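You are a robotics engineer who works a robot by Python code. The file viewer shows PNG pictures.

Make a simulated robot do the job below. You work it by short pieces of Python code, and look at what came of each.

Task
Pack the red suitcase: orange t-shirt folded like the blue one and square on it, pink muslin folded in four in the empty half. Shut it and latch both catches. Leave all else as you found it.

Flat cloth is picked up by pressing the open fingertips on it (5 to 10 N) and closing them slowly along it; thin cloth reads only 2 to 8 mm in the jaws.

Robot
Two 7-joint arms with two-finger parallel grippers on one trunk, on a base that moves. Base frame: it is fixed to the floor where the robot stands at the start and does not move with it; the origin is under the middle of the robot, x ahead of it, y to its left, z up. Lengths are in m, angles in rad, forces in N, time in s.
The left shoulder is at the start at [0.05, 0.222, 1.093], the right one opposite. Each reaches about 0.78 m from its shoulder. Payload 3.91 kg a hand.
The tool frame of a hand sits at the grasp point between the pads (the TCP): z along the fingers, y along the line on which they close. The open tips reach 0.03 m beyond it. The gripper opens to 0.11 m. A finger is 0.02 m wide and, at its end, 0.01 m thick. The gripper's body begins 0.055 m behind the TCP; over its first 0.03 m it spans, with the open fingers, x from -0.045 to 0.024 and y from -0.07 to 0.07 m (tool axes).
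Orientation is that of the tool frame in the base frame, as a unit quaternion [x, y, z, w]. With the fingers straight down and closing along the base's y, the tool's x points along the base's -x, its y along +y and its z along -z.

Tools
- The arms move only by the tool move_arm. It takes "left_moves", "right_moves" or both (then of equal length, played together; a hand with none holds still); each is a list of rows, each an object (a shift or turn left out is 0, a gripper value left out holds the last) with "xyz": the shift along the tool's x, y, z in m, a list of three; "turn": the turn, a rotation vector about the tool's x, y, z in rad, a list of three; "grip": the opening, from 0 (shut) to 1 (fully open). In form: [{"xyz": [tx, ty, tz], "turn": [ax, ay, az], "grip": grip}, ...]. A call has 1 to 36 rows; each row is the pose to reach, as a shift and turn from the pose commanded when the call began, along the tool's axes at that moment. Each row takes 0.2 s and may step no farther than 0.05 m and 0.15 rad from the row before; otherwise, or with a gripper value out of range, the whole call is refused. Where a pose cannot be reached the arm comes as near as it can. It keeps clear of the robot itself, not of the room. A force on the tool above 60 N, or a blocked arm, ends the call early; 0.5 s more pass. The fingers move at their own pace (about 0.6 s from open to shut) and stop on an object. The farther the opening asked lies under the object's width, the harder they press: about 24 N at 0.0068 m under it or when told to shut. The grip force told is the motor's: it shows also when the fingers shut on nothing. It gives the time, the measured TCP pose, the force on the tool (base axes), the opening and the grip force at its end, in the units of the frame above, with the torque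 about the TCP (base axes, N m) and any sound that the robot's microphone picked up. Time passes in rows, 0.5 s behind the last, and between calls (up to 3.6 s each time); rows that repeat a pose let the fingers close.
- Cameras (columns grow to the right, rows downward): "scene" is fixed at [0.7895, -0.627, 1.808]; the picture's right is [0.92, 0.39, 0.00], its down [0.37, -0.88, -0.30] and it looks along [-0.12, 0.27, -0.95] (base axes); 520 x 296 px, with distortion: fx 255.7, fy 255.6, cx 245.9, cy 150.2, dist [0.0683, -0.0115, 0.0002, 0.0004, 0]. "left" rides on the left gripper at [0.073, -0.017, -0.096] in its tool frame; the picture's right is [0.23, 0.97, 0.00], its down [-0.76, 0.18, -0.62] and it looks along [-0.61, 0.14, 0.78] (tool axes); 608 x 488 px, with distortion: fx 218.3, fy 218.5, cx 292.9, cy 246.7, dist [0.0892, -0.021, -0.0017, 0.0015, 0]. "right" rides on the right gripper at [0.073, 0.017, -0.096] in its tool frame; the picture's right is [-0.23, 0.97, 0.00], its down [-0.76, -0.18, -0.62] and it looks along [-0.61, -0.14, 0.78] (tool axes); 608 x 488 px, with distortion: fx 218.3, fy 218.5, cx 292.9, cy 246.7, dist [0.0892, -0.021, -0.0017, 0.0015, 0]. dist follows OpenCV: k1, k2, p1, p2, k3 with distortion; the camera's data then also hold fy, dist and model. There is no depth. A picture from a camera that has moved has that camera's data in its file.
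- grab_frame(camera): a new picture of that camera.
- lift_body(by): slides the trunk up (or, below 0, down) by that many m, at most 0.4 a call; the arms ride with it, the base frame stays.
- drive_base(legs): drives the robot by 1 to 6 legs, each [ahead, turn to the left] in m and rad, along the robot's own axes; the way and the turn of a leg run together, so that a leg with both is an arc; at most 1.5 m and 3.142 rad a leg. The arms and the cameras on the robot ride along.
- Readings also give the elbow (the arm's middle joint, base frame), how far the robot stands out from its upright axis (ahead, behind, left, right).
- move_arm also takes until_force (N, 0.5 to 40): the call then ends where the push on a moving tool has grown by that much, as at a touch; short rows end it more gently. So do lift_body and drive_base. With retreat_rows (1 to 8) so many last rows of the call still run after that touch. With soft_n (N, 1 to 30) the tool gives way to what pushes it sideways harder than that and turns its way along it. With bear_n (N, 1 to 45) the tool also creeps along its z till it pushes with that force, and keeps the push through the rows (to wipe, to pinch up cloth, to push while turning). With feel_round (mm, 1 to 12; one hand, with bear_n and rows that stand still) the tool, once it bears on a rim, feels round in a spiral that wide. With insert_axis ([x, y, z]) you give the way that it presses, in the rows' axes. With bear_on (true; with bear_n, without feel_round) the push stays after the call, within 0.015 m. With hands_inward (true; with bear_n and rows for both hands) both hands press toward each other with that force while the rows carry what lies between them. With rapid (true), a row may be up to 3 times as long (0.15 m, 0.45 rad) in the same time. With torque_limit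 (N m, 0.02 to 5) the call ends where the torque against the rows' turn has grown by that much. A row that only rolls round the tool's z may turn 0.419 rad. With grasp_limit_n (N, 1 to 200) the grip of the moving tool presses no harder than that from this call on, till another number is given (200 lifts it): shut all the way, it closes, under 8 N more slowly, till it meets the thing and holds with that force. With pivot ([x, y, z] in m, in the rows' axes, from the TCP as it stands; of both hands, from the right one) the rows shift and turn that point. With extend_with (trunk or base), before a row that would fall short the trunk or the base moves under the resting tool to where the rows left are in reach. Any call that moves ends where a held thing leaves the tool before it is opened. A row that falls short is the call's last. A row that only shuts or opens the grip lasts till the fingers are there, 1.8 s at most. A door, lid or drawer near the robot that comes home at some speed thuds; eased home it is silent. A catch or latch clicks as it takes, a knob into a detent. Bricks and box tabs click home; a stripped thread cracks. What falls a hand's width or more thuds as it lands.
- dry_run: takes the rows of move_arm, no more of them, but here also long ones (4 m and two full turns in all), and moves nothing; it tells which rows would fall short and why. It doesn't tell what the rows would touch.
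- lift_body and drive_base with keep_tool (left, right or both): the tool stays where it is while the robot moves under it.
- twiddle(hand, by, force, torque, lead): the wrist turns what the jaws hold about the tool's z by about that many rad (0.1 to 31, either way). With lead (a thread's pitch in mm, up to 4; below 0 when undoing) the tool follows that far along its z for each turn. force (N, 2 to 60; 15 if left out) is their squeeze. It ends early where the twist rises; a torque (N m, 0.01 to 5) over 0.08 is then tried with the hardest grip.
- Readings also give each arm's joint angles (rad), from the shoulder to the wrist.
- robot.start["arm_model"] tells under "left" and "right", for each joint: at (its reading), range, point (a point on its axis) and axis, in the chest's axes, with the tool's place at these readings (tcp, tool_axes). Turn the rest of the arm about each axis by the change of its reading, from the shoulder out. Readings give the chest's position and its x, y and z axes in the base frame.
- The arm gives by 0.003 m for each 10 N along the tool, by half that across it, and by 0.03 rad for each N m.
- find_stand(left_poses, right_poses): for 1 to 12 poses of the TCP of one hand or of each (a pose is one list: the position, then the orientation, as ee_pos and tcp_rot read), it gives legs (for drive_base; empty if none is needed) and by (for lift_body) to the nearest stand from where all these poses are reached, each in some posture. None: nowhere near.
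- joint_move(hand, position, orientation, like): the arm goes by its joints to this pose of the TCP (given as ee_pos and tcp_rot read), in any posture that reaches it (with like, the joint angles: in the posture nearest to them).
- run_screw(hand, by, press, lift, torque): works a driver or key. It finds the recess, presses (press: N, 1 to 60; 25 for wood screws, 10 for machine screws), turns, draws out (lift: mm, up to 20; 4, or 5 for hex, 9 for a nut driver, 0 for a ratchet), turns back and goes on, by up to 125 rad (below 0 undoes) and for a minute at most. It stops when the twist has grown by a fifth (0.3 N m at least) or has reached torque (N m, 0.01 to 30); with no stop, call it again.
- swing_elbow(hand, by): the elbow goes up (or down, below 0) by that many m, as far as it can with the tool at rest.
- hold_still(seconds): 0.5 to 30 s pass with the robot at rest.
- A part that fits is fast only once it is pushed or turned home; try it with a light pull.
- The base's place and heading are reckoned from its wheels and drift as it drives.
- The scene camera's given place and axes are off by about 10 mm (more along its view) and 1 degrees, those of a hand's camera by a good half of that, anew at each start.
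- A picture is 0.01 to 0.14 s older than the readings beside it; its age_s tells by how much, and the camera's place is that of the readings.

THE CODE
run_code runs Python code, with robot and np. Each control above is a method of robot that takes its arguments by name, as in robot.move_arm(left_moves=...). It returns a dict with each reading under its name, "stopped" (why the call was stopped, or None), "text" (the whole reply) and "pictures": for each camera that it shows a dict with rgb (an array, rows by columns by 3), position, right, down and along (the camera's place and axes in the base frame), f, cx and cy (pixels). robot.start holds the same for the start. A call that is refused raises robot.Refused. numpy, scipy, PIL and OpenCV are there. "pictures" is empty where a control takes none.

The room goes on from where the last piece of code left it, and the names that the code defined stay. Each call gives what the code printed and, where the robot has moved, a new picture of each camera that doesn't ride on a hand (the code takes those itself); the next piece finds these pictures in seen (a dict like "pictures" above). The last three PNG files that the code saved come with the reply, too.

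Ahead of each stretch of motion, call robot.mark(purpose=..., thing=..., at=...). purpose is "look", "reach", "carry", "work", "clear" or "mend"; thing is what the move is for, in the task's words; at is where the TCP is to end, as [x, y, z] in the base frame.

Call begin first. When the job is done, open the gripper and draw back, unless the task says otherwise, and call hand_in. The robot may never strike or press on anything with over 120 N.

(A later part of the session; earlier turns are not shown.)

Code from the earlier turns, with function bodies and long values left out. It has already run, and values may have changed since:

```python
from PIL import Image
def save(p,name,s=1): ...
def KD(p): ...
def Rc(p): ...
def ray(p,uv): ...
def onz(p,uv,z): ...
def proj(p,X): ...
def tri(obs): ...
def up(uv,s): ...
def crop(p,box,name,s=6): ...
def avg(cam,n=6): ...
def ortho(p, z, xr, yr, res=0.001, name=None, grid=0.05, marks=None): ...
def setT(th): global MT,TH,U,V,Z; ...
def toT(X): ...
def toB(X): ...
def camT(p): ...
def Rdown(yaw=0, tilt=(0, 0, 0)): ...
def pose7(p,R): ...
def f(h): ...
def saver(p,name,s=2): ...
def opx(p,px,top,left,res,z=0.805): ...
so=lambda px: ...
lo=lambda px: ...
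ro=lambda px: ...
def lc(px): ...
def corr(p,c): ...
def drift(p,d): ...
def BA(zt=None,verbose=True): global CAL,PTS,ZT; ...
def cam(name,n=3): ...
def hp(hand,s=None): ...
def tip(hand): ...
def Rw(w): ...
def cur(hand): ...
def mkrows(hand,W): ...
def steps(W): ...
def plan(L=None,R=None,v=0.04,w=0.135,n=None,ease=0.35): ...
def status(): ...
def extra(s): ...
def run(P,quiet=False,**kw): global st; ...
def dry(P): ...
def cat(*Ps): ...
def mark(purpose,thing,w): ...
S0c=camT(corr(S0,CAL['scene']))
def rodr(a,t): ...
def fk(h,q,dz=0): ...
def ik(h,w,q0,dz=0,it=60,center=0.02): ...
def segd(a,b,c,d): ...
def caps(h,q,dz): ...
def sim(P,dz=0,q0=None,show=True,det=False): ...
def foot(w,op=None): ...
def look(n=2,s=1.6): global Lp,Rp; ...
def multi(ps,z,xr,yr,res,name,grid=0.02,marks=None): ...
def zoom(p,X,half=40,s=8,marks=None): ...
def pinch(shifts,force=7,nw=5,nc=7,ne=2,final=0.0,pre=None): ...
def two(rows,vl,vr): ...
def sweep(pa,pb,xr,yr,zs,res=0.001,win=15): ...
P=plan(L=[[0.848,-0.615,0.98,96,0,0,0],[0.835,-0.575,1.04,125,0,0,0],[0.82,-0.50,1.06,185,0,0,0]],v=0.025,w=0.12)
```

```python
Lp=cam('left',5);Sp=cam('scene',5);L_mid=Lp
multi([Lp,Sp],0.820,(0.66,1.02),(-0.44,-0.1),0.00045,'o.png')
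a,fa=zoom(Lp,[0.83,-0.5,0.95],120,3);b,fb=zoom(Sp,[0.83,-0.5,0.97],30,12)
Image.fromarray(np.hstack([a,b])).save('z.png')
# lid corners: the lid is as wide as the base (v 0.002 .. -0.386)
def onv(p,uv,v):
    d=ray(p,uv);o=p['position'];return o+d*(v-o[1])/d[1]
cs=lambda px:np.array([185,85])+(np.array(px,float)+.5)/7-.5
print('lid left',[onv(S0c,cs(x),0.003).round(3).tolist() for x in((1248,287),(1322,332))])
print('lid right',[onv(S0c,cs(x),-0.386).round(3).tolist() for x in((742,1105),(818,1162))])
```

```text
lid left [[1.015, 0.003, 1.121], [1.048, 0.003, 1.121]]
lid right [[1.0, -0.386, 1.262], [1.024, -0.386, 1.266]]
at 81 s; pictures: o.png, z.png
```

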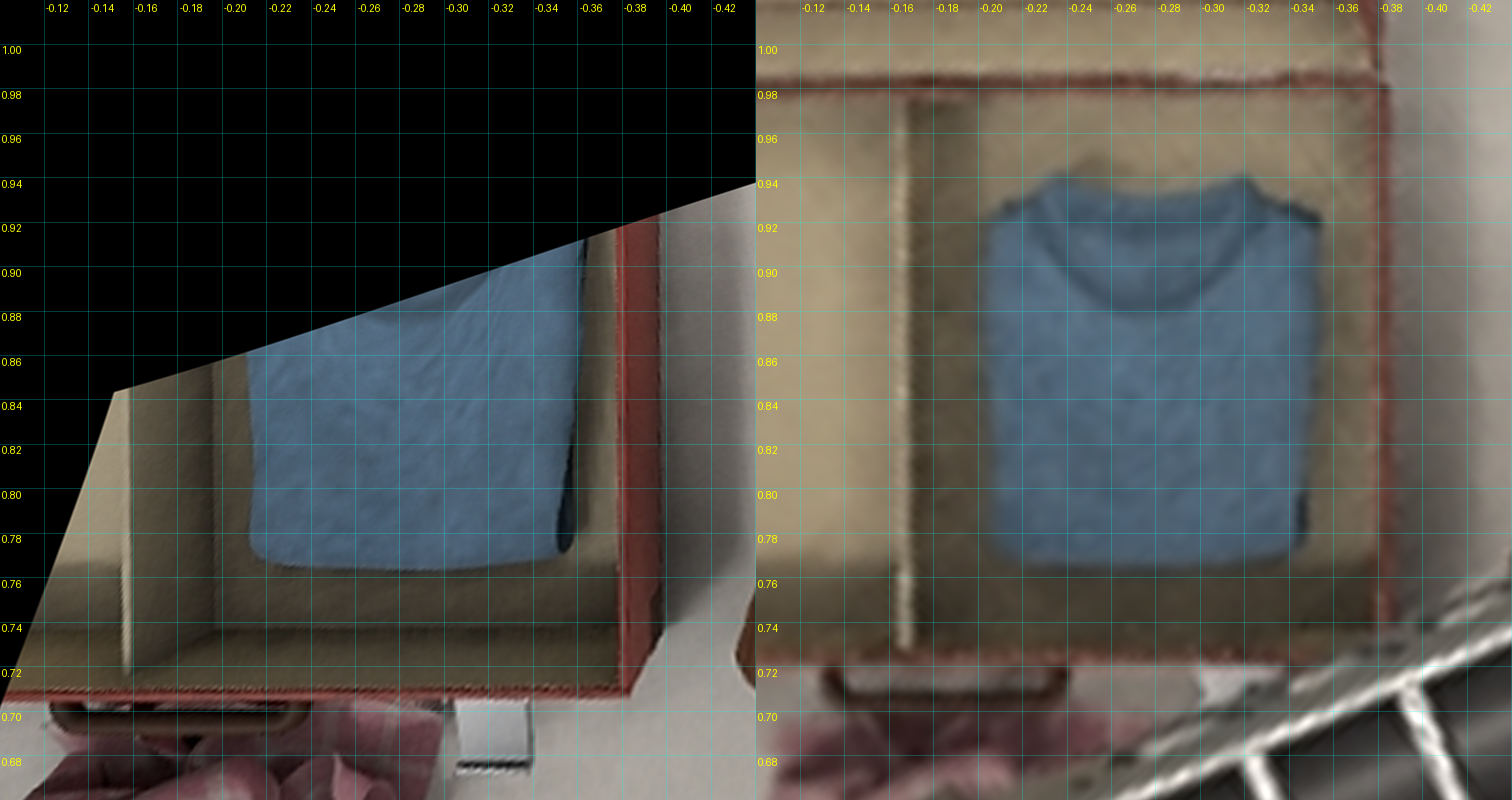

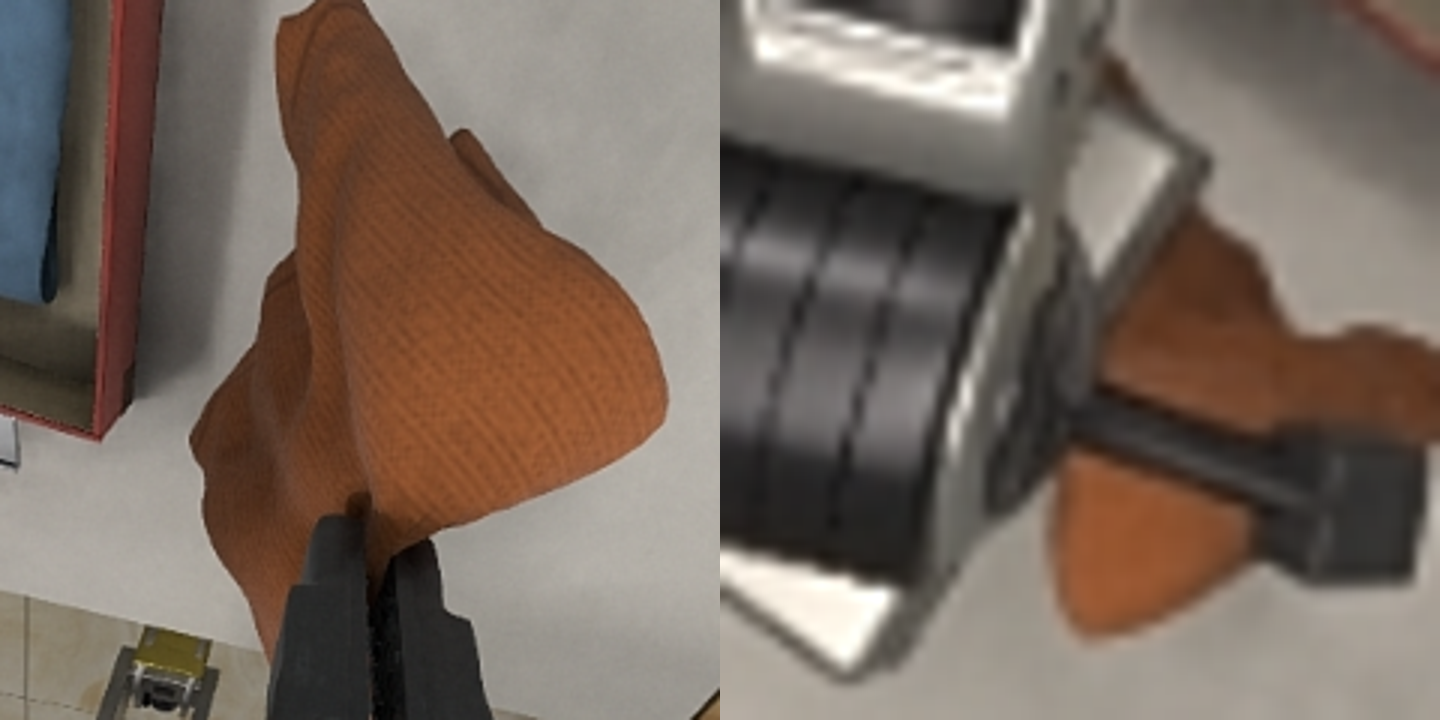

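```python
P=plan(L=[[0.835,-0.39,1.06,232,-4,0,0],[0.89,-0.295,1.05,268,-14,0,0],[0.935,-0.283,1.008,272,-20,0,0]],
       R=[[0.85,-0.78,0.985,-89,0,-63,0.03],[0.86,-0.70,1.0,-89,0,-68,0.03],[0.86,-0.62,1.0,-89,0,-70,0.03]],v=0.025,w=0.12)
sim(P);dry(P)
run(P);look(s=1.4)
```

```text
N 17 {'left': (0.0, 16), 'right': (0.0, 0)} gap 0.295 16 {'left': [1.88, 0.9, -1.8, 1.62, -1.61, 1.31, 2.34], 'right': [1.16, 0.86, -1.24, 1.58, -0.71, 0.96, -1.31]}
17 rows: every row is in reach
>> left joints allow a turn about the tool's z of: [5.236, -0.698]
>> right joints allow a turn about the tool's z of: [5.061, -1.92]
left [0.9345, -0.2834, 1.0077, 272.0369, -19.7139, -0.1286, 0.0] F [-0.3, -1.0, -0.2] w 0.0041 gf 23.6 q [2.1, 0.84, -2.13, 1.62, -1.46, 1.16, 2.34] elb [0.62, -0.12, 1.25]
right [0.8598, -0.6197, 0.9996, -89.0639, 0.2068, -69.7293, 0.03] F [-0.6, -1.3, -4.6] w 0.0292 gf 0.1 q [1.19, 0.86, -1.28, 1.58, -0.69, 0.95, -1.32] elb [0.62, -0.99, 1.08]
stopped None t 84.5 chest [0.382, -0.552, 1.153]
at 86 s; pictures: scene, l.png, r.png
```

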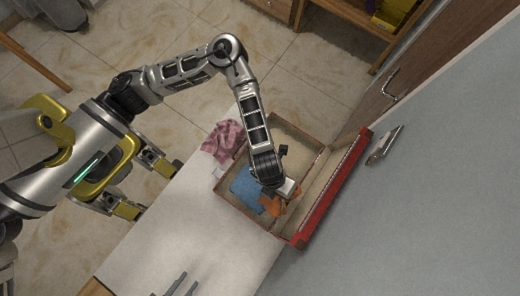

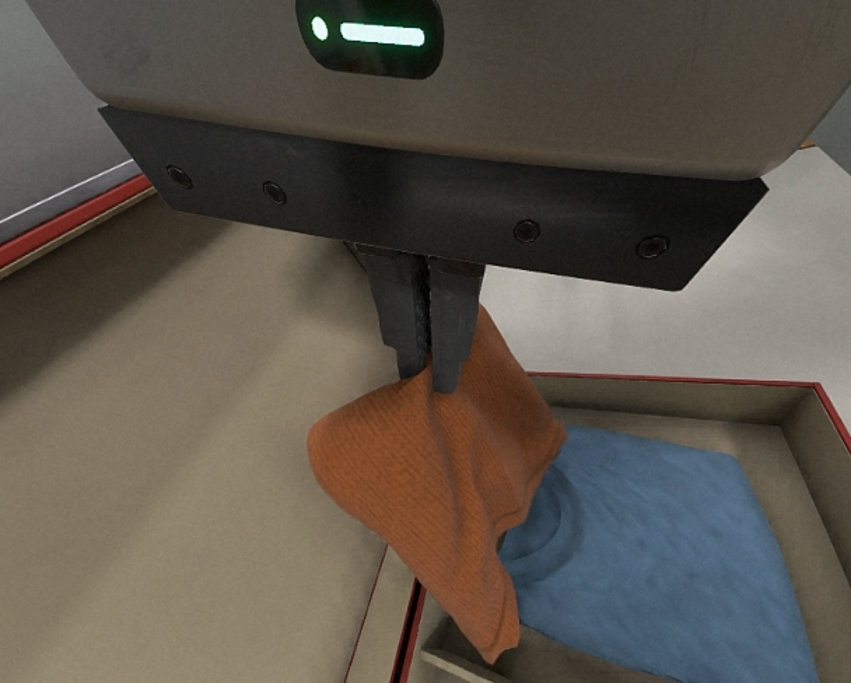

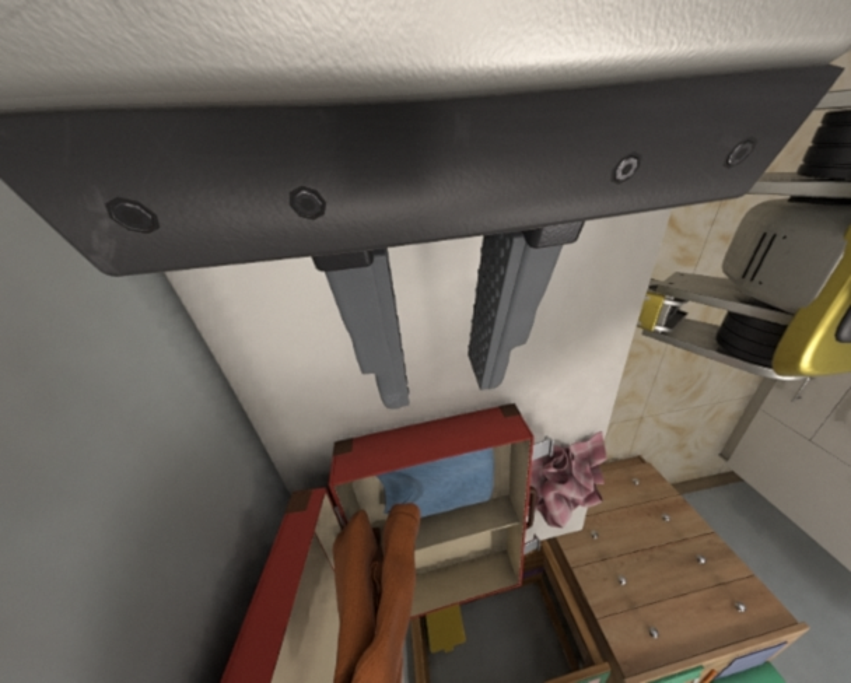

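```python
Rp=cam('right',5);Lp=cam('left',5);Sp=cam('scene',5)
def rp(px,s=1.4): return np.array([607,487])-((np.array(px,float)+.5)/s-.5)
for v in(-0.34,-0.355):print(v,onv(Rp,rp((404,505)),v),onv(Rp,rp((360,512)),v))
print(tri([(Rp,rp((412,507))),(Lp,rp((566,432)))]))
for z in (0.85,0.87,0.89):print(z,onz(Lp,rp((492,664)),z),onz(Lp,rp((518,640)),z),onz(Lp,rp((566,432)),z))
a,fa=zoom(Rp,[0.93,-0.33,0.87],70,5);b,fb=zoom(Sp,[0.93,-0.28,0.9],35,10)
Image.fromarray(np.hstack([a[::-1,::-1],b])).save('z.png')
```

```text
-0.34 [ 0.8997 -0.34    0.8821] [ 0.9522 -0.34    0.8767]
-0.355 [ 0.8988 -0.355   0.8912] [ 0.9491 -0.355   0.8861]
(array([ 0.8875, -0.3248,  0.8776]), [array([-2. ,  0.6]), array([3.5, 0.5])])
0.85 [ 0.9274 -0.1873  0.85  ] [ 0.9133 -0.2016  0.85  ] [ 0.8855 -0.3376  0.85  ]
0.87 [ 0.9232 -0.189   0.87  ] [ 0.9102 -0.2022  0.87  ] [ 0.8845 -0.3283  0.87  ]
0.89 [ 0.9191 -0.1907  0.89  ] [ 0.9071 -0.2028  0.89  ] [ 0.8834 -0.3189  0.89  ]
at 86 s; pictures: z.png
```

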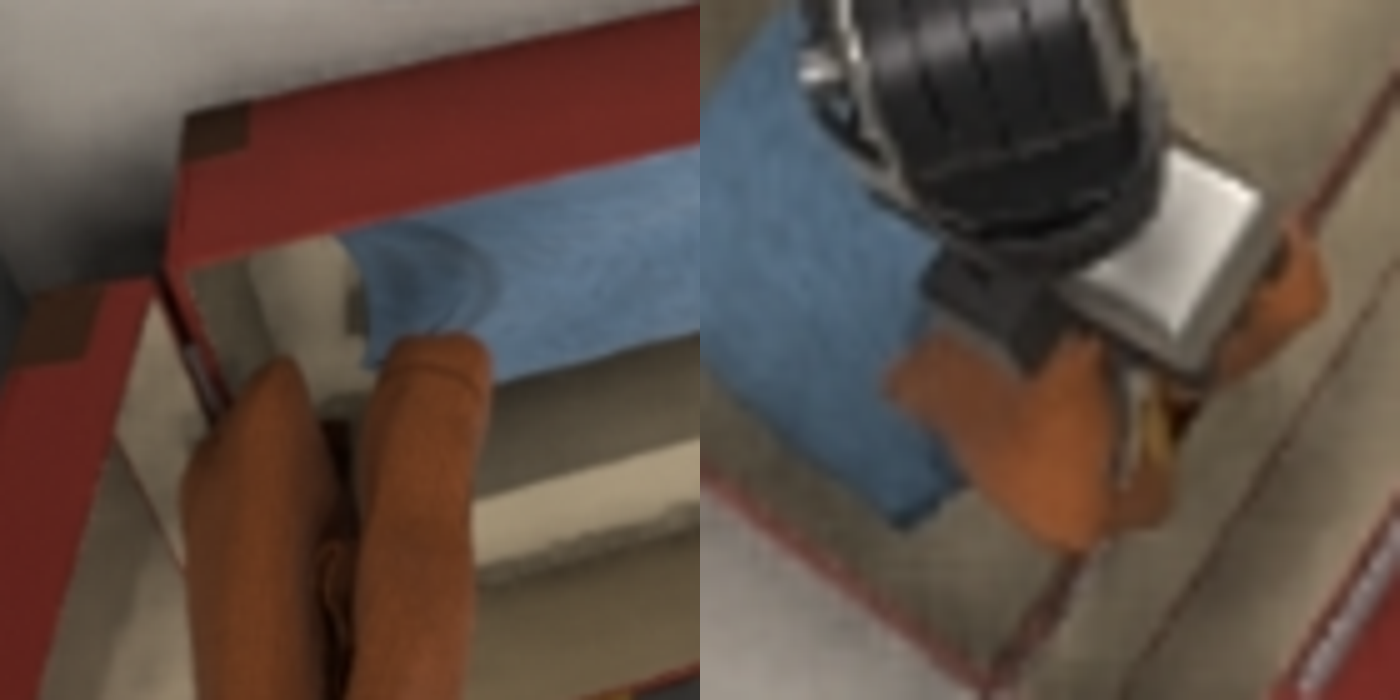

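```python
print(tri([(Sp,fb((187,385))),(Rp,rp((414,508))),(Lp,rp((566,432)))]))
print(tri([(Sp,fb((455,525))),(Rp,rp((360,512)))]))
print(tri([(Sp,fb((600,230))),(Lp,rp((310,440)))]))
a,fa=zoom(Lp,[0.92,-0.25,0.87],110,5)
Image.fromarray(a[::-1,::-1]).save('z.png')
```

```text
(array([ 0.8872, -0.3219,  0.8791]), [array([-0.8,  0.3]), array([-1. , -0.4]), array([ 3.3, -1.4])])
(array([ 0.978 , -0.2972,  0.8493]), [array([-3.5, -3.4]), array([ 9.5, -2.2])])
(array([ 0.963 , -0.2312,  1.0399]), [array([-2.,  1.]), array([13.3, -9.3])])
at 86 s; pictures: z.png
```

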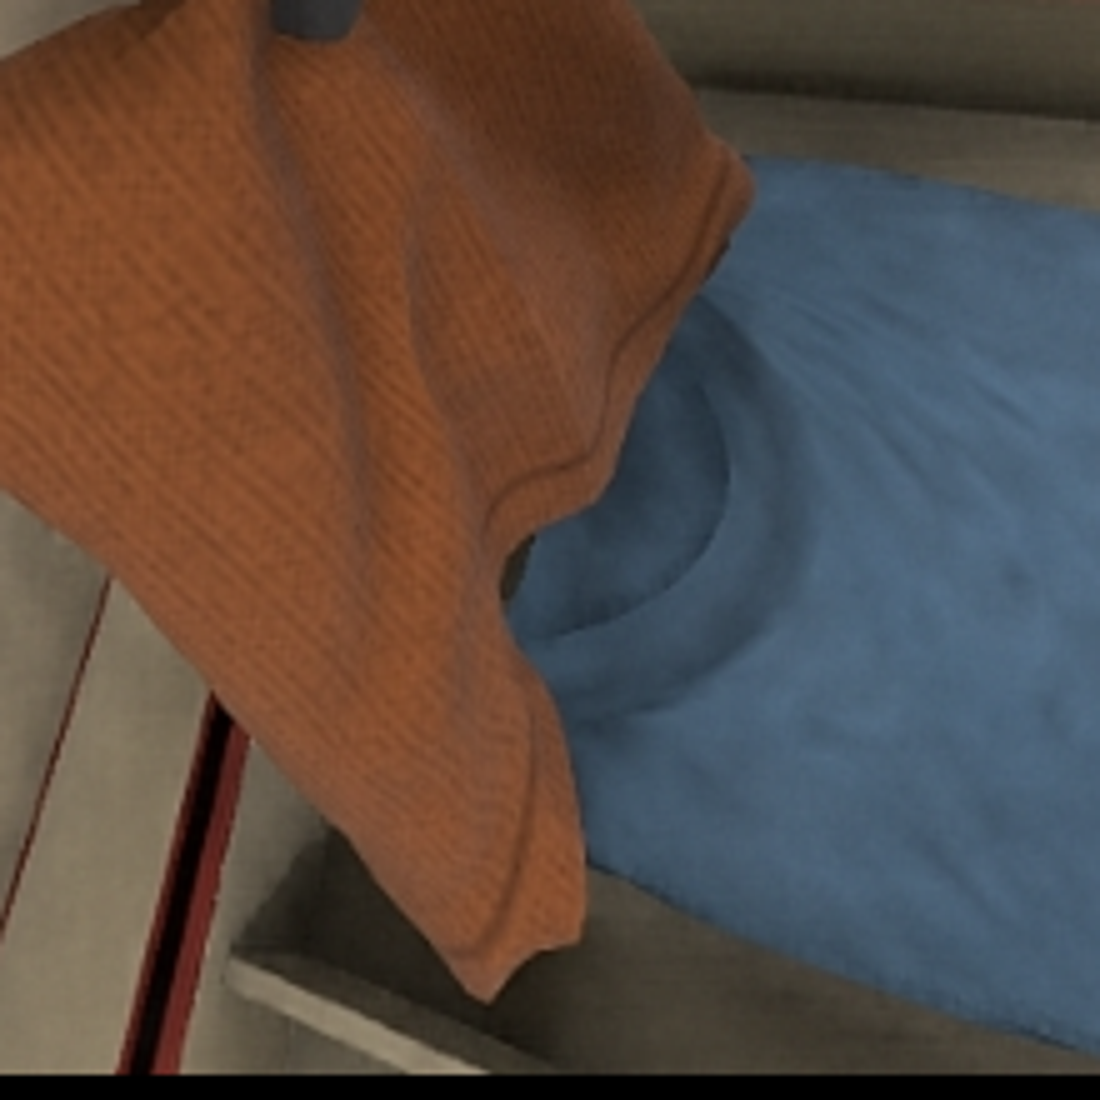

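```python
P=plan(L=[[0.955,-0.303,0.988,272,-24,2,0],[0.952,-0.303,0.964,272,-24,2,0],[0.905,-0.299,0.949,271,-22,2,0],[0.86,-0.294,0.924,271,-20,1,0],[0.835,-0.291,0.903,270,-20,0,0]],v=0.016)
sim(P);dry(P)
run(P);look(s=1.4);Sp=cam('scene',4)
multi([Lp,Rp,Sp],0.835,(0.70,1.02),(-0.42,-0.14),0.0005,'o.png')
```

```text
N 13 {'left': (0.0001, 12)} gap 0.269 4 {'left': [1.55, 1.14, -1.7, 2.08, -1.95, 1.25, 2.59]}
13 rows: every row is in reach
>> left joints allow a turn about the tool's z of: [5.76, -0.349]
left [0.8347, -0.291, 0.9035, 270.2014, -20.0321, -0.0144, 0.0] F [0.4, 0.4, -1.3] w 0.0041 gf 23.8 q [1.87, 1.09, -2.09, 2.08, -1.89, 1.1, 2.66] elb [0.59, -0.08, 1.19]
right [0.86, -0.6202, 0.9994, -89.0639, 0.2068, -69.7293, 0.03] F [-0.8, -0.3, -3.9] w 0.0292 gf 0.0 q [1.18, 0.86, -1.28, 1.58, -0.69, 0.95, -1.32] elb [0.62, -0.99, 1.08]
stopped None t 88.6 chest [0.382, -0.552, 1.155]
at 89 s; pictures: scene, l.png, r.png, o.png
```

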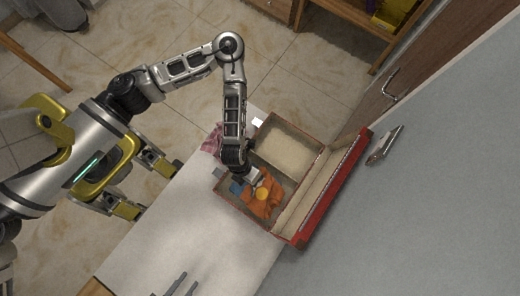

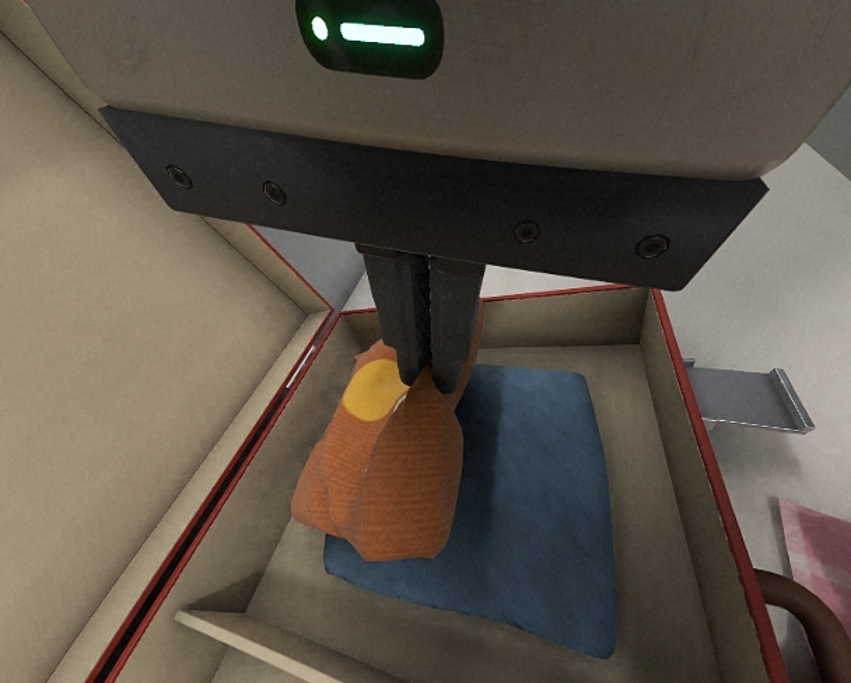

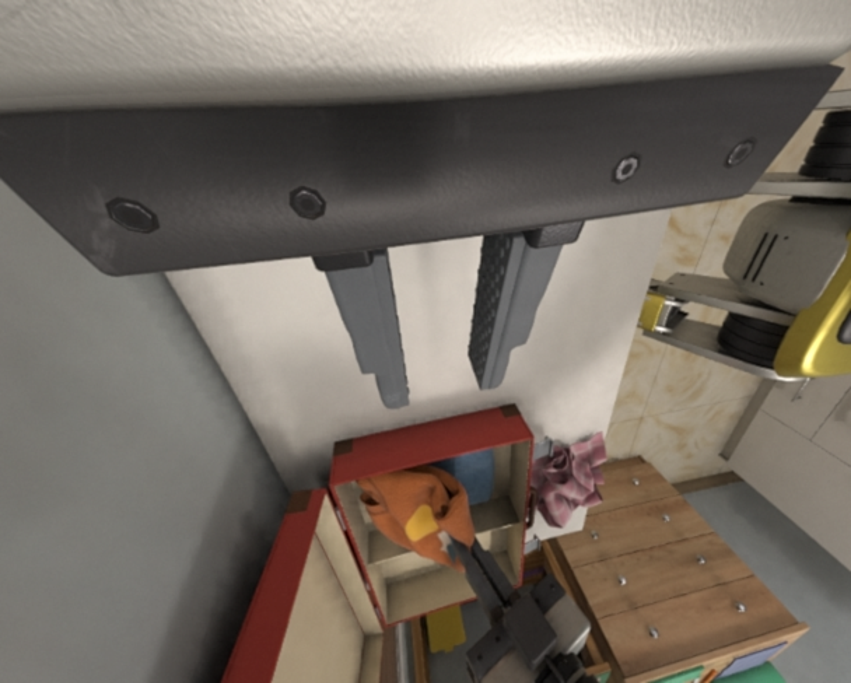

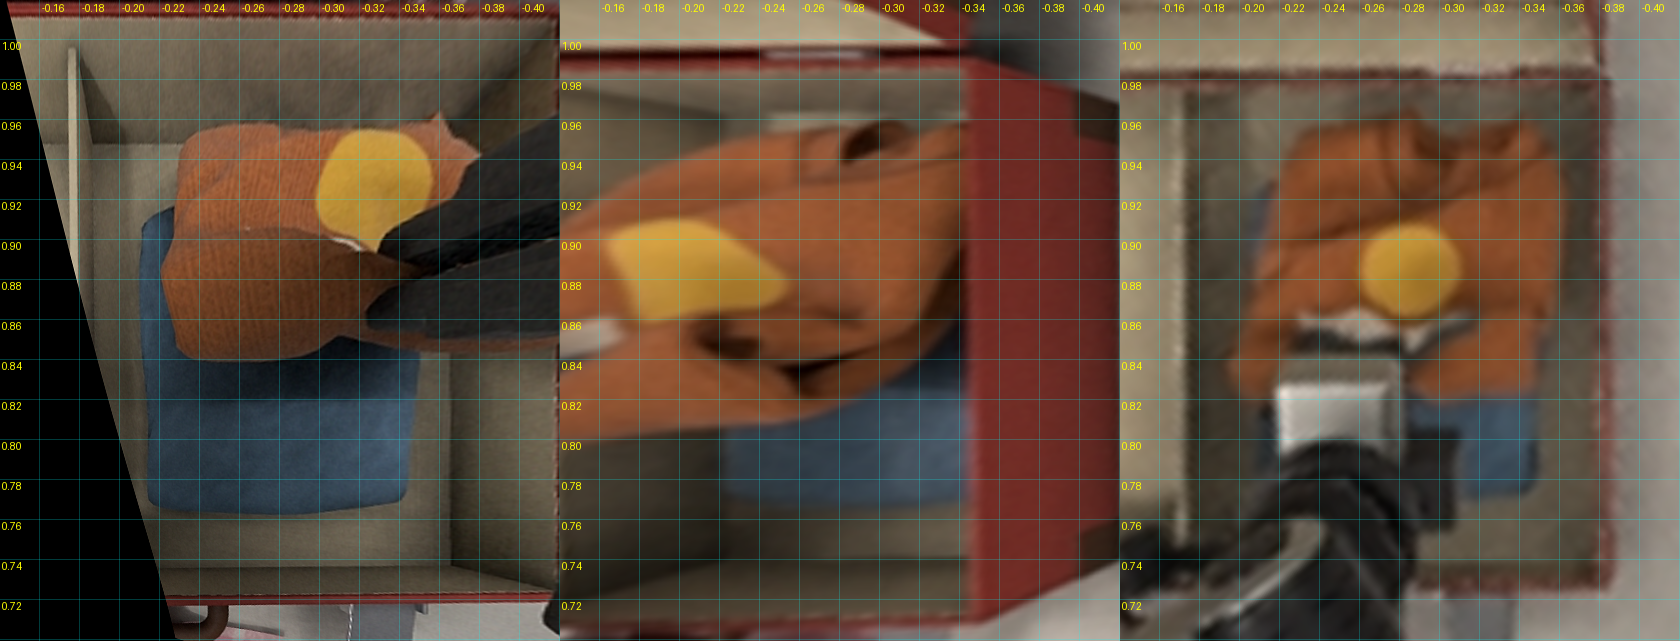

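```python
P=plan(L=[[0.803,-0.284,0.875,270,-21,0,0],[0.780,-0.279,0.846,270,-22,0,0]],v=0.016)
run(P);look(s=1.4);Sp=cam('scene',4)
multi([Lp,Rp,Sp],0.84,(0.70,1.02),(-0.42,-0.14),0.0005,'o.png')
```

```text
>> left joints allow a turn about the tool's z of: [5.934, -0.175]
left [0.7809, -0.279, 0.8462, 269.9061, -22.2459, -0.1465, 0.0] F [-0.5, -0.5, -0.3] w 0.0041 gf 23.5 q [1.65, 1.25, -2.07, 2.26, -2.22, 1.06, 2.79] elb [0.55, -0.05, 1.15]
right [0.8598, -0.6202, 0.9997, -89.0639, 0.2068, -69.7293, 0.03] F [-1.6, 0.0, -4.4] w 0.0292 gf 0.0 q [1.19, 0.86, -1.28, 1.58, -0.69, 0.95, -1.32] elb [0.62, -0.99, 1.08]
stopped None t 90.3 chest [0.382, -0.552, 1.153]
at 90 s; pictures: scene, l.png, r.png, o.png
```

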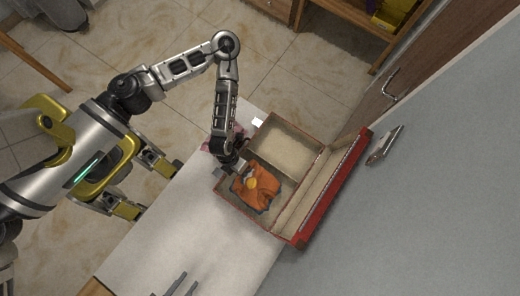

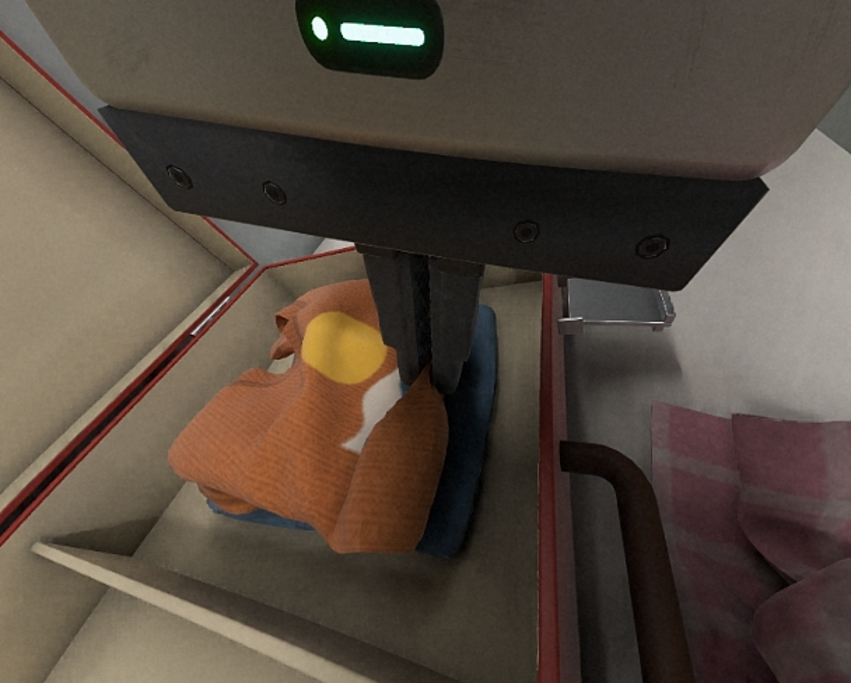

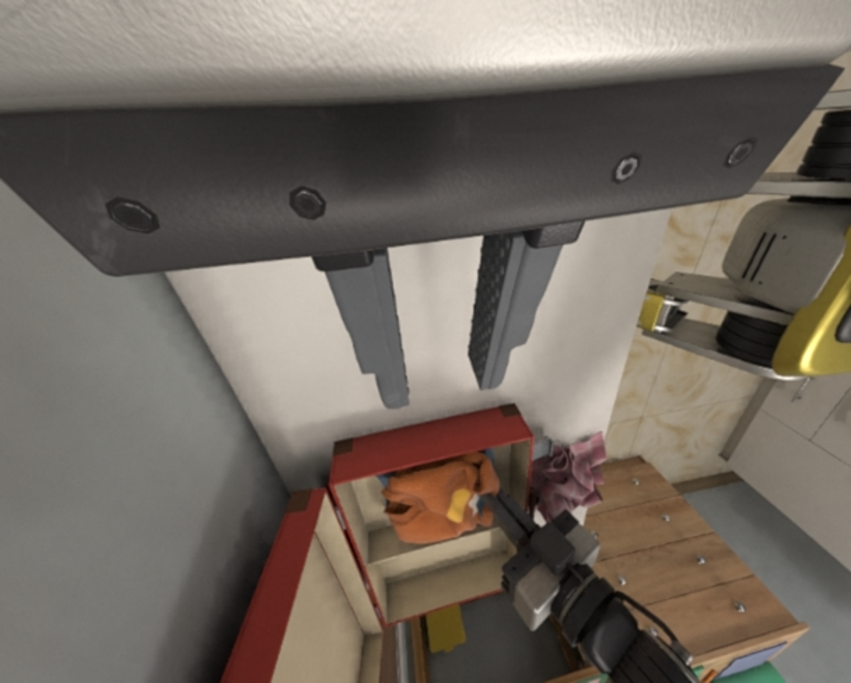

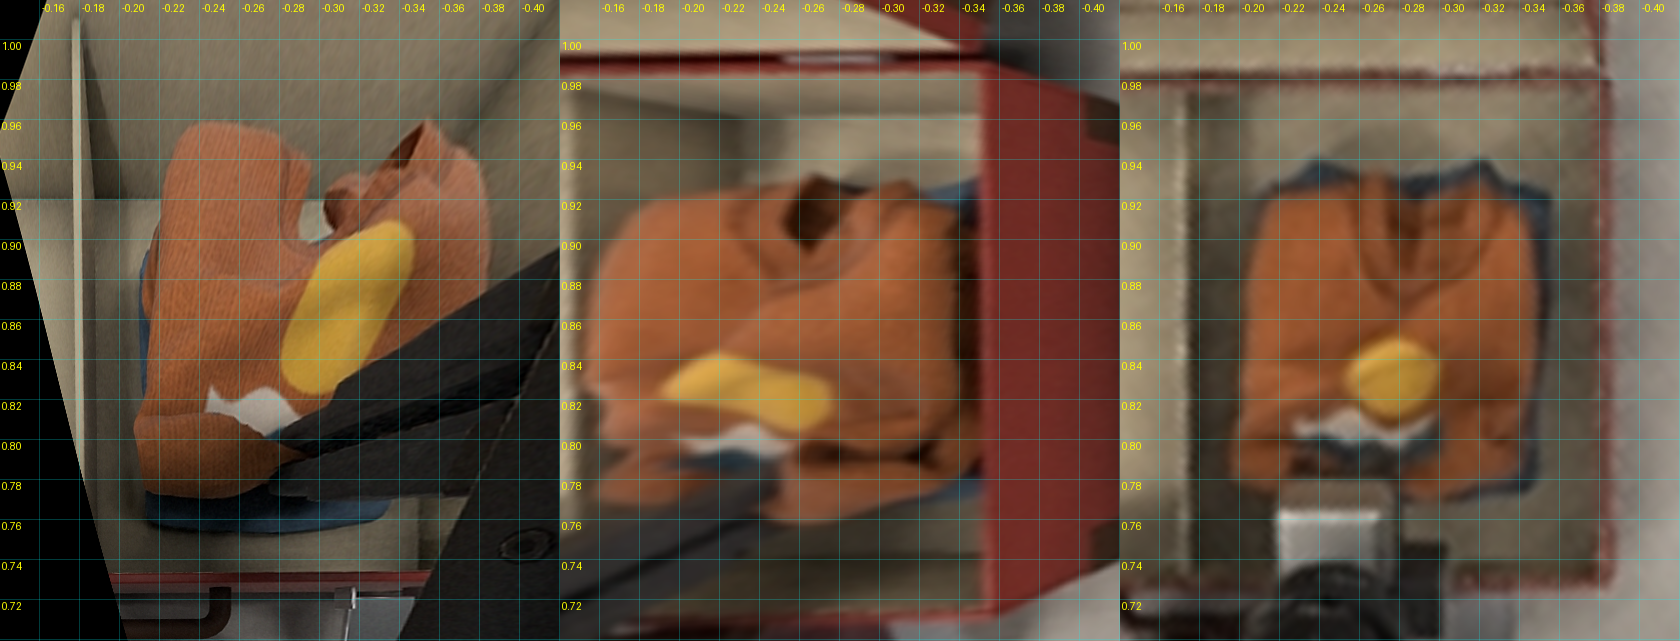

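```python
W=np.array([[0.778,-0.280,0.842,270,-22,0,0.0],[0.779,-0.280,0.841,270,-21,0,0.010],[0.781,-0.280,0.843,270,-19,0,0.02],[0.780,-0.280,0.854,270,-17,0,0.022],[0.776,-0.280,0.872,270,-15,0,0.022],[0.775,-0.279,0.897,268,-14,0,0.022],[0.778,-0.276,0.922,264,-13,0,0.022],[0.78,-0.274,0.935,262,-12,0,0.022]])
mark('clear','orange t-shirt',W[-1])
run({'left':W});look(s=1.5);Sp=cam('scene',4)
multi([Lp,Rp,Sp],0.845,(0.70,1.02),(-0.42,-0.14),0.0005,'o.png')
```

```text
>> left joints allow a turn about the tool's z of: [5.411, -0.524]
left [0.7801, -0.2731, 0.9351, 261.8552, -11.9669, 0.4548, 0.022] F [0.5, -1.0, -1.6] w 0.0219 gf 0.1 q [1.85, 1.25, -1.9, 2.18, -1.7, 1.34, 2.38] elb [0.55, -0.05, 1.18]
right [0.8598, -0.62, 0.9996, -89.0639, 0.2068, -69.7293, 0.03] F [-1.6, -0.1, -4.0] w 0.0292 gf 0.1 q [1.19, 0.86, -1.28, 1.58, -0.69, 0.95, -1.32] elb [0.62, -0.99, 1.08]
stopped None t 92.6 chest [0.382, -0.552, 1.153]
at 93 s; pictures: scene, l.png, r.png, o.png
```

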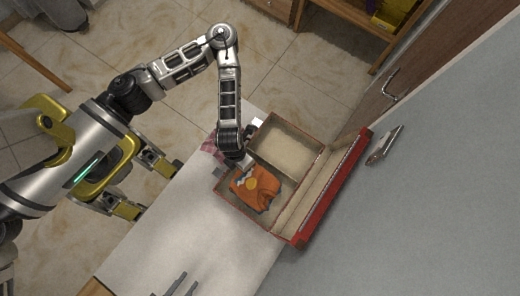

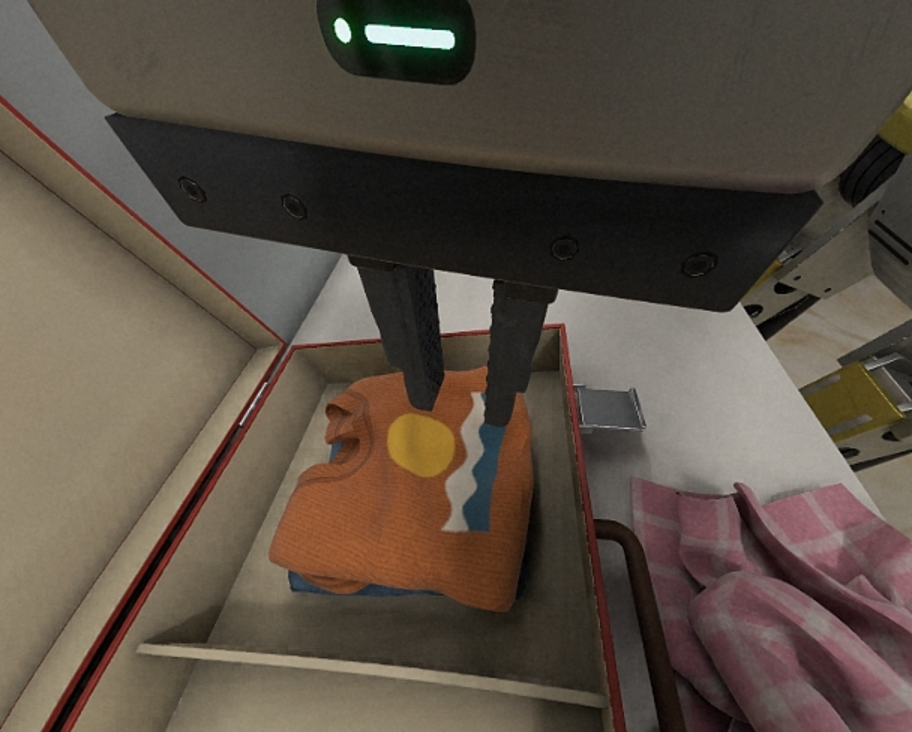

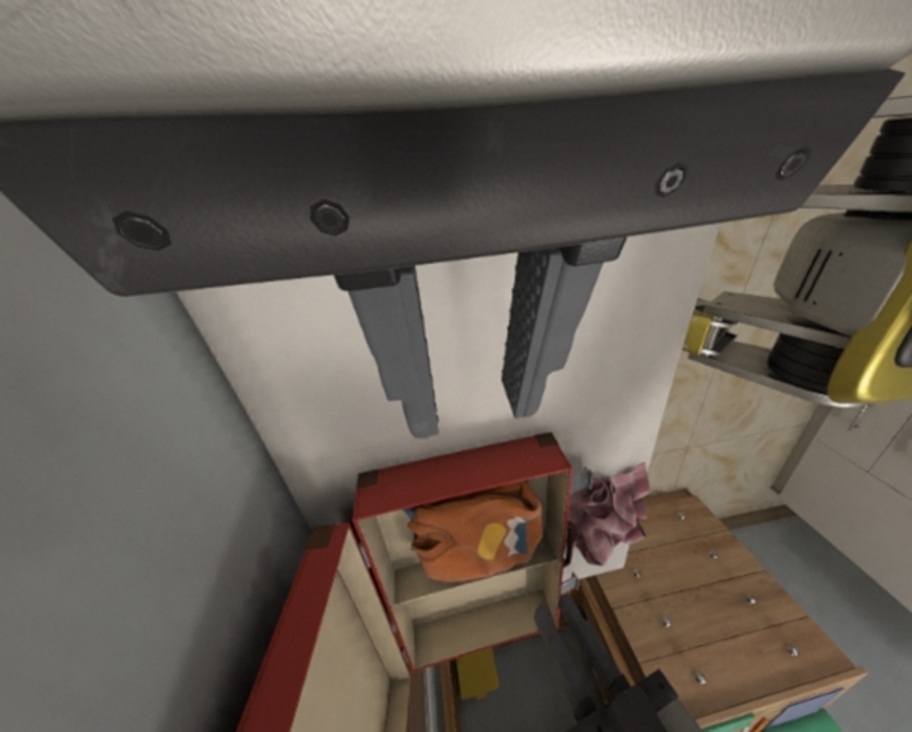

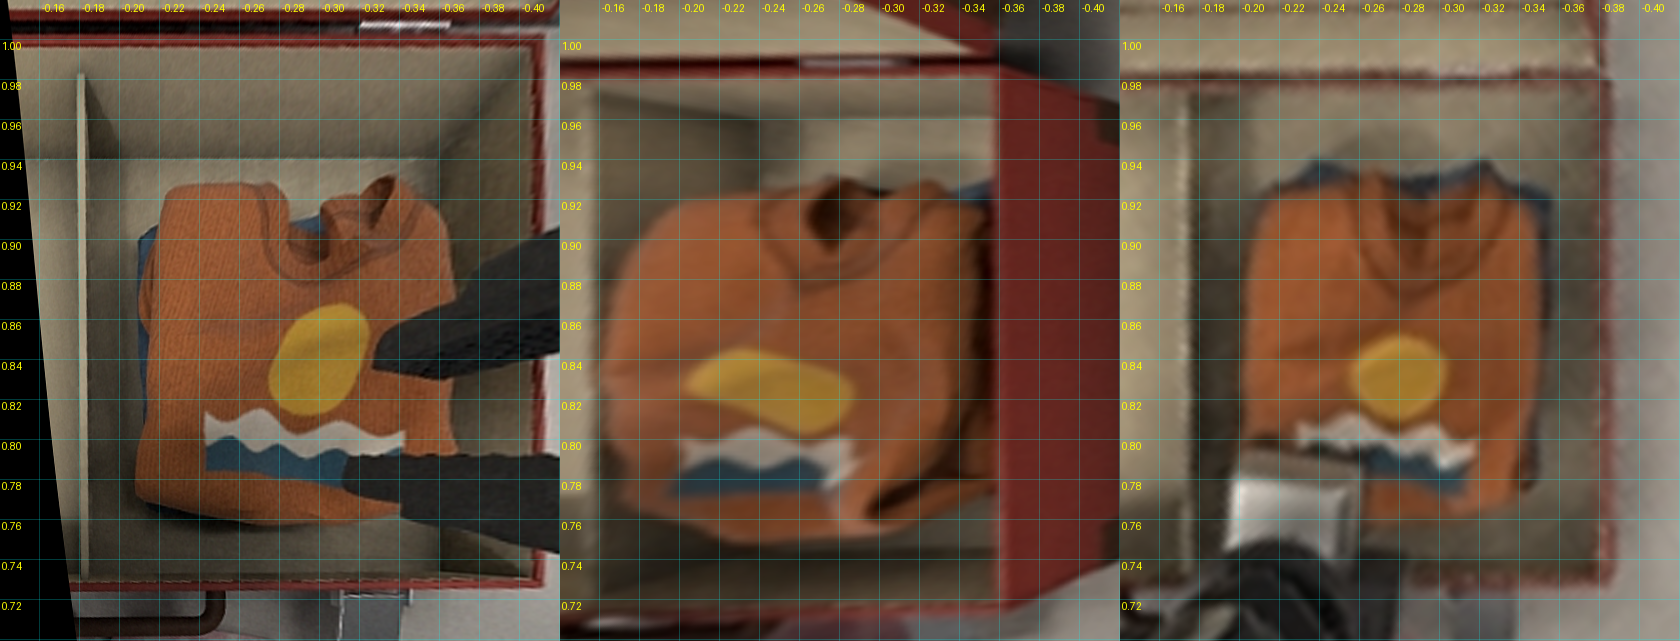

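```python
Lp=cam('left',5);Rp=cam('right',5)
oo=lambda p,x,y,z=0.845:proj(p,np.array([1.02-y*0.0005,-0.14-x*0.0005,z]))
for n,a,b,c in[('sun',(318,358),(768-560,390),(1397-1120,377)),('print left corner',(205,412),(684-560,440),(1296-1120,425)),('neck dip',(310,280),(800-560,285),(1408-1120,290)),('collar R tip',(392,178),(935-560,182),(1492-1120,175)),('collar L tip',(278,184),(842-560,178),(1375-1120,172))]:
    X,e=tri([(Lp,oo(Lp,*a)),(Rp,oo(Rp,*b)),(Sp,oo(Sp,b[0]*0+c[0]+11,c[1]))]);print(n,X,e)
a,fa=zoom(Lp,[0.85,-0.28,0.85],110,4);b,fb=zoom(Rp,[0.85,-0.28,0.85],55,8)
Image.fromarray(np.hstack([a[::-1,::-1],b[::-1,::-1]])).save('z.png')
```

```text
sun [ 0.8313 -0.2874  0.869 ] [array([ 0.9, -0.1]), array([0.8, 0.1]), array([-0.5, -0.3])]
print left corner [ 0.8077 -0.2379  0.8639] [array([-0.3, -0.7]), array([ 1. , -0.4]), array([-0.5, -0.1])]
neck dip [ 0.8751 -0.2897  0.8594] [array([3.2, 1.1]), array([-1. ,  1.9]), array([ 0.2, -0.5])]
collar R tip [ 0.9297 -0.3328  0.8483] [array([ 1.4, -0.8]), array([ 0.8, -0. ]), array([-0.8, -0.2])]
collar L tip [ 0.9319 -0.2765  0.8427] [array([ 2.9, -3.1]), array([ 0.2, -0.3]), array([-1.1,  0.5])]
at 93 s; pictures: z.png
```

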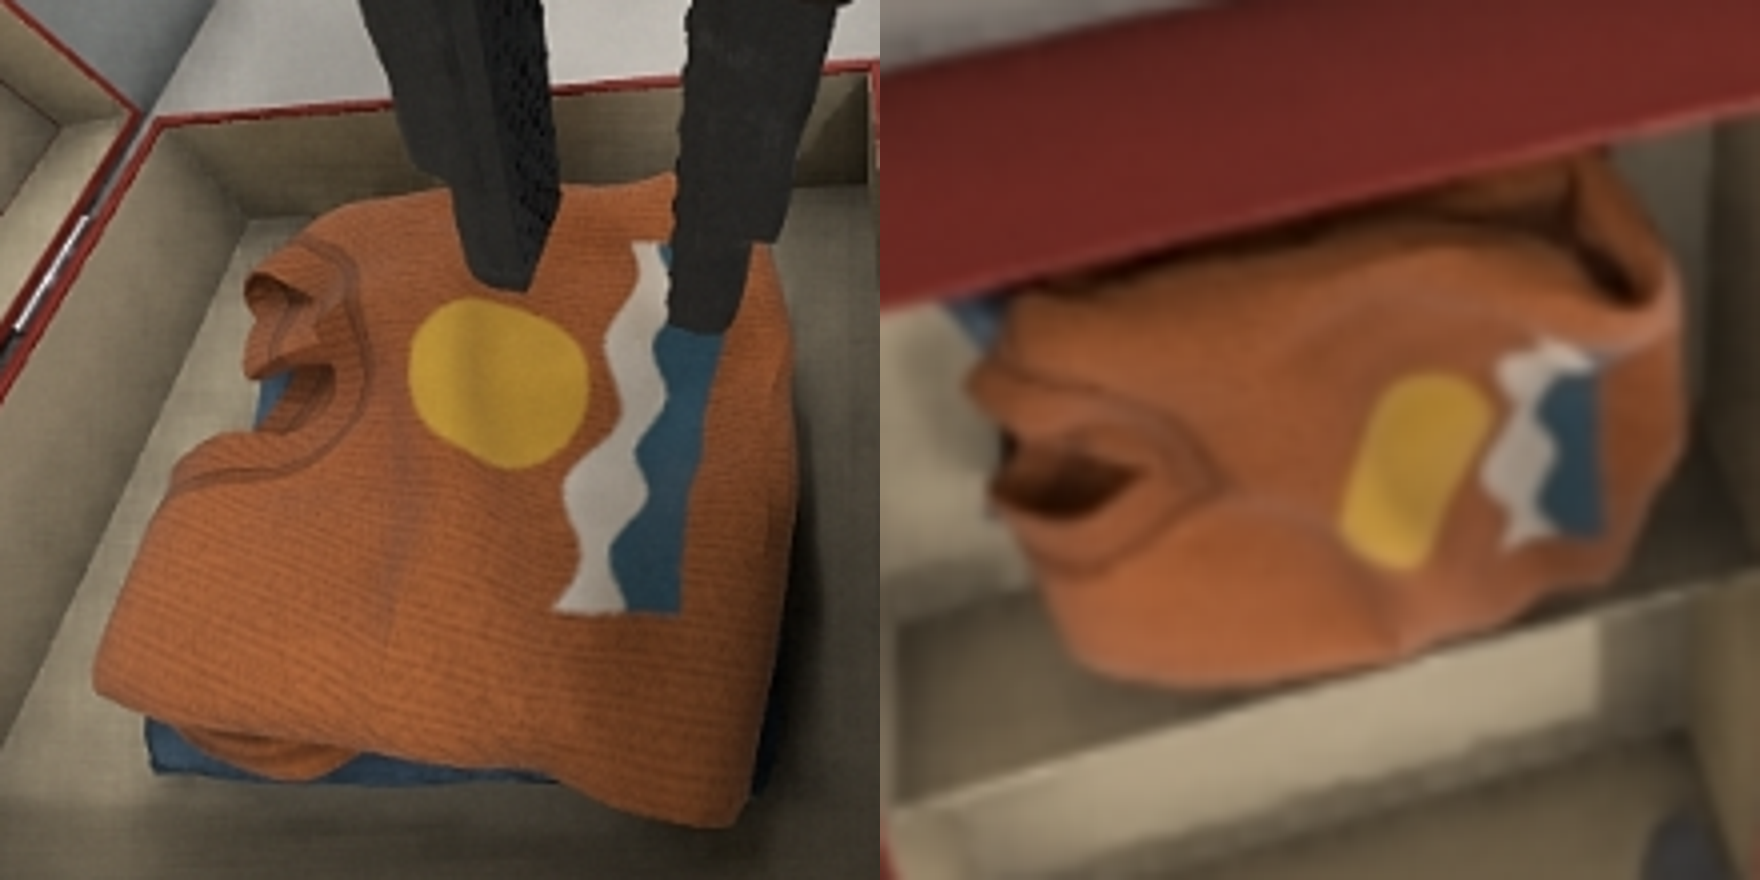

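```python
Lm1=Lp
P=plan(L=[[0.83,-0.283,0.915,215,-11,0,0.04],[0.886,-0.29,0.875,181,-10,0,0.048],[0.888,-0.29,0.85,180,-10,0,0.048]],v=0.025)
W=np.array([[0.888,-0.29,0.842,180,-10,0,0.048],[0.888,-0.29,0.837,180,-10,0,0.052],[0.888,-0.29,0.836,180,-10,0,0.06],[0.888,-0.29,0.836,180,-10,0,0.068],[0.888,-0.29,0.836,180,-10,0,0.076],[0.888,-0.29,0.837,180,-10,0,0.082],[0.887,-0.29,0.848,180,-10,0,0.082],[0.882,-0.288,0.872,180,-10,0,0.082],[0.865,-0.283,0.90,180,-9,0,0.075],[0.83,-0.275,0.925,180,-7,0,0.065],[0.79,-0.265,0.945,180,-4,0,0.055],[0.765,-0.258,0.952,180,-2,0,0.05]])
P=cat(P,{'left':W});print(np.max(steps(np.vstack([cur('left'),P['left']])),axis=1));sim(P);dry(P)
mark('work','orange t-shirt',W[4])
run(P);look(s=1.5);Sp=cam('scene',4)
multi([Lp,Rp,Sp],0.85,(0.70,1.02),(-0.42,-0.14),0.0005,'o.png')
```

```text
[0.0445 0.1304]
N 25 {'left': (0.0, 0)} gap 0.244 10 {'left': [1.62, 1.24, -1.56, 2.08, -1.56, 1.59, 0.84]}
25 rows: every row is in reach
>> left joints allow a turn about the tool's z of: [3.84, -2.094]
left [0.7649, -0.2581, 0.9518, 179.7637, -2.2898, -0.1589, 0.05] F [0.4, -0.7, 0.0] w 0.0501 gf 0.0 q [1.95, 1.23, -1.94, 2.08, -1.5, 1.48, 0.84] elb [0.55, -0.06, 1.19]
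right [0.8598, -0.6201, 0.9998, -89.0639, 0.2068, -69.7293, 0.03] F [-1.0, -1.4, -4.2] w 0.0292 gf 0.1 q [1.19, 0.86, -1.28, 1.58, -0.69, 0.95, -1.32] elb [0.62, -0.99, 1.08]
stopped None t 98.0 chest [0.382, -0.552, 1.153]
at 98 s; pictures: scene, l.png, r.png, o.png
```

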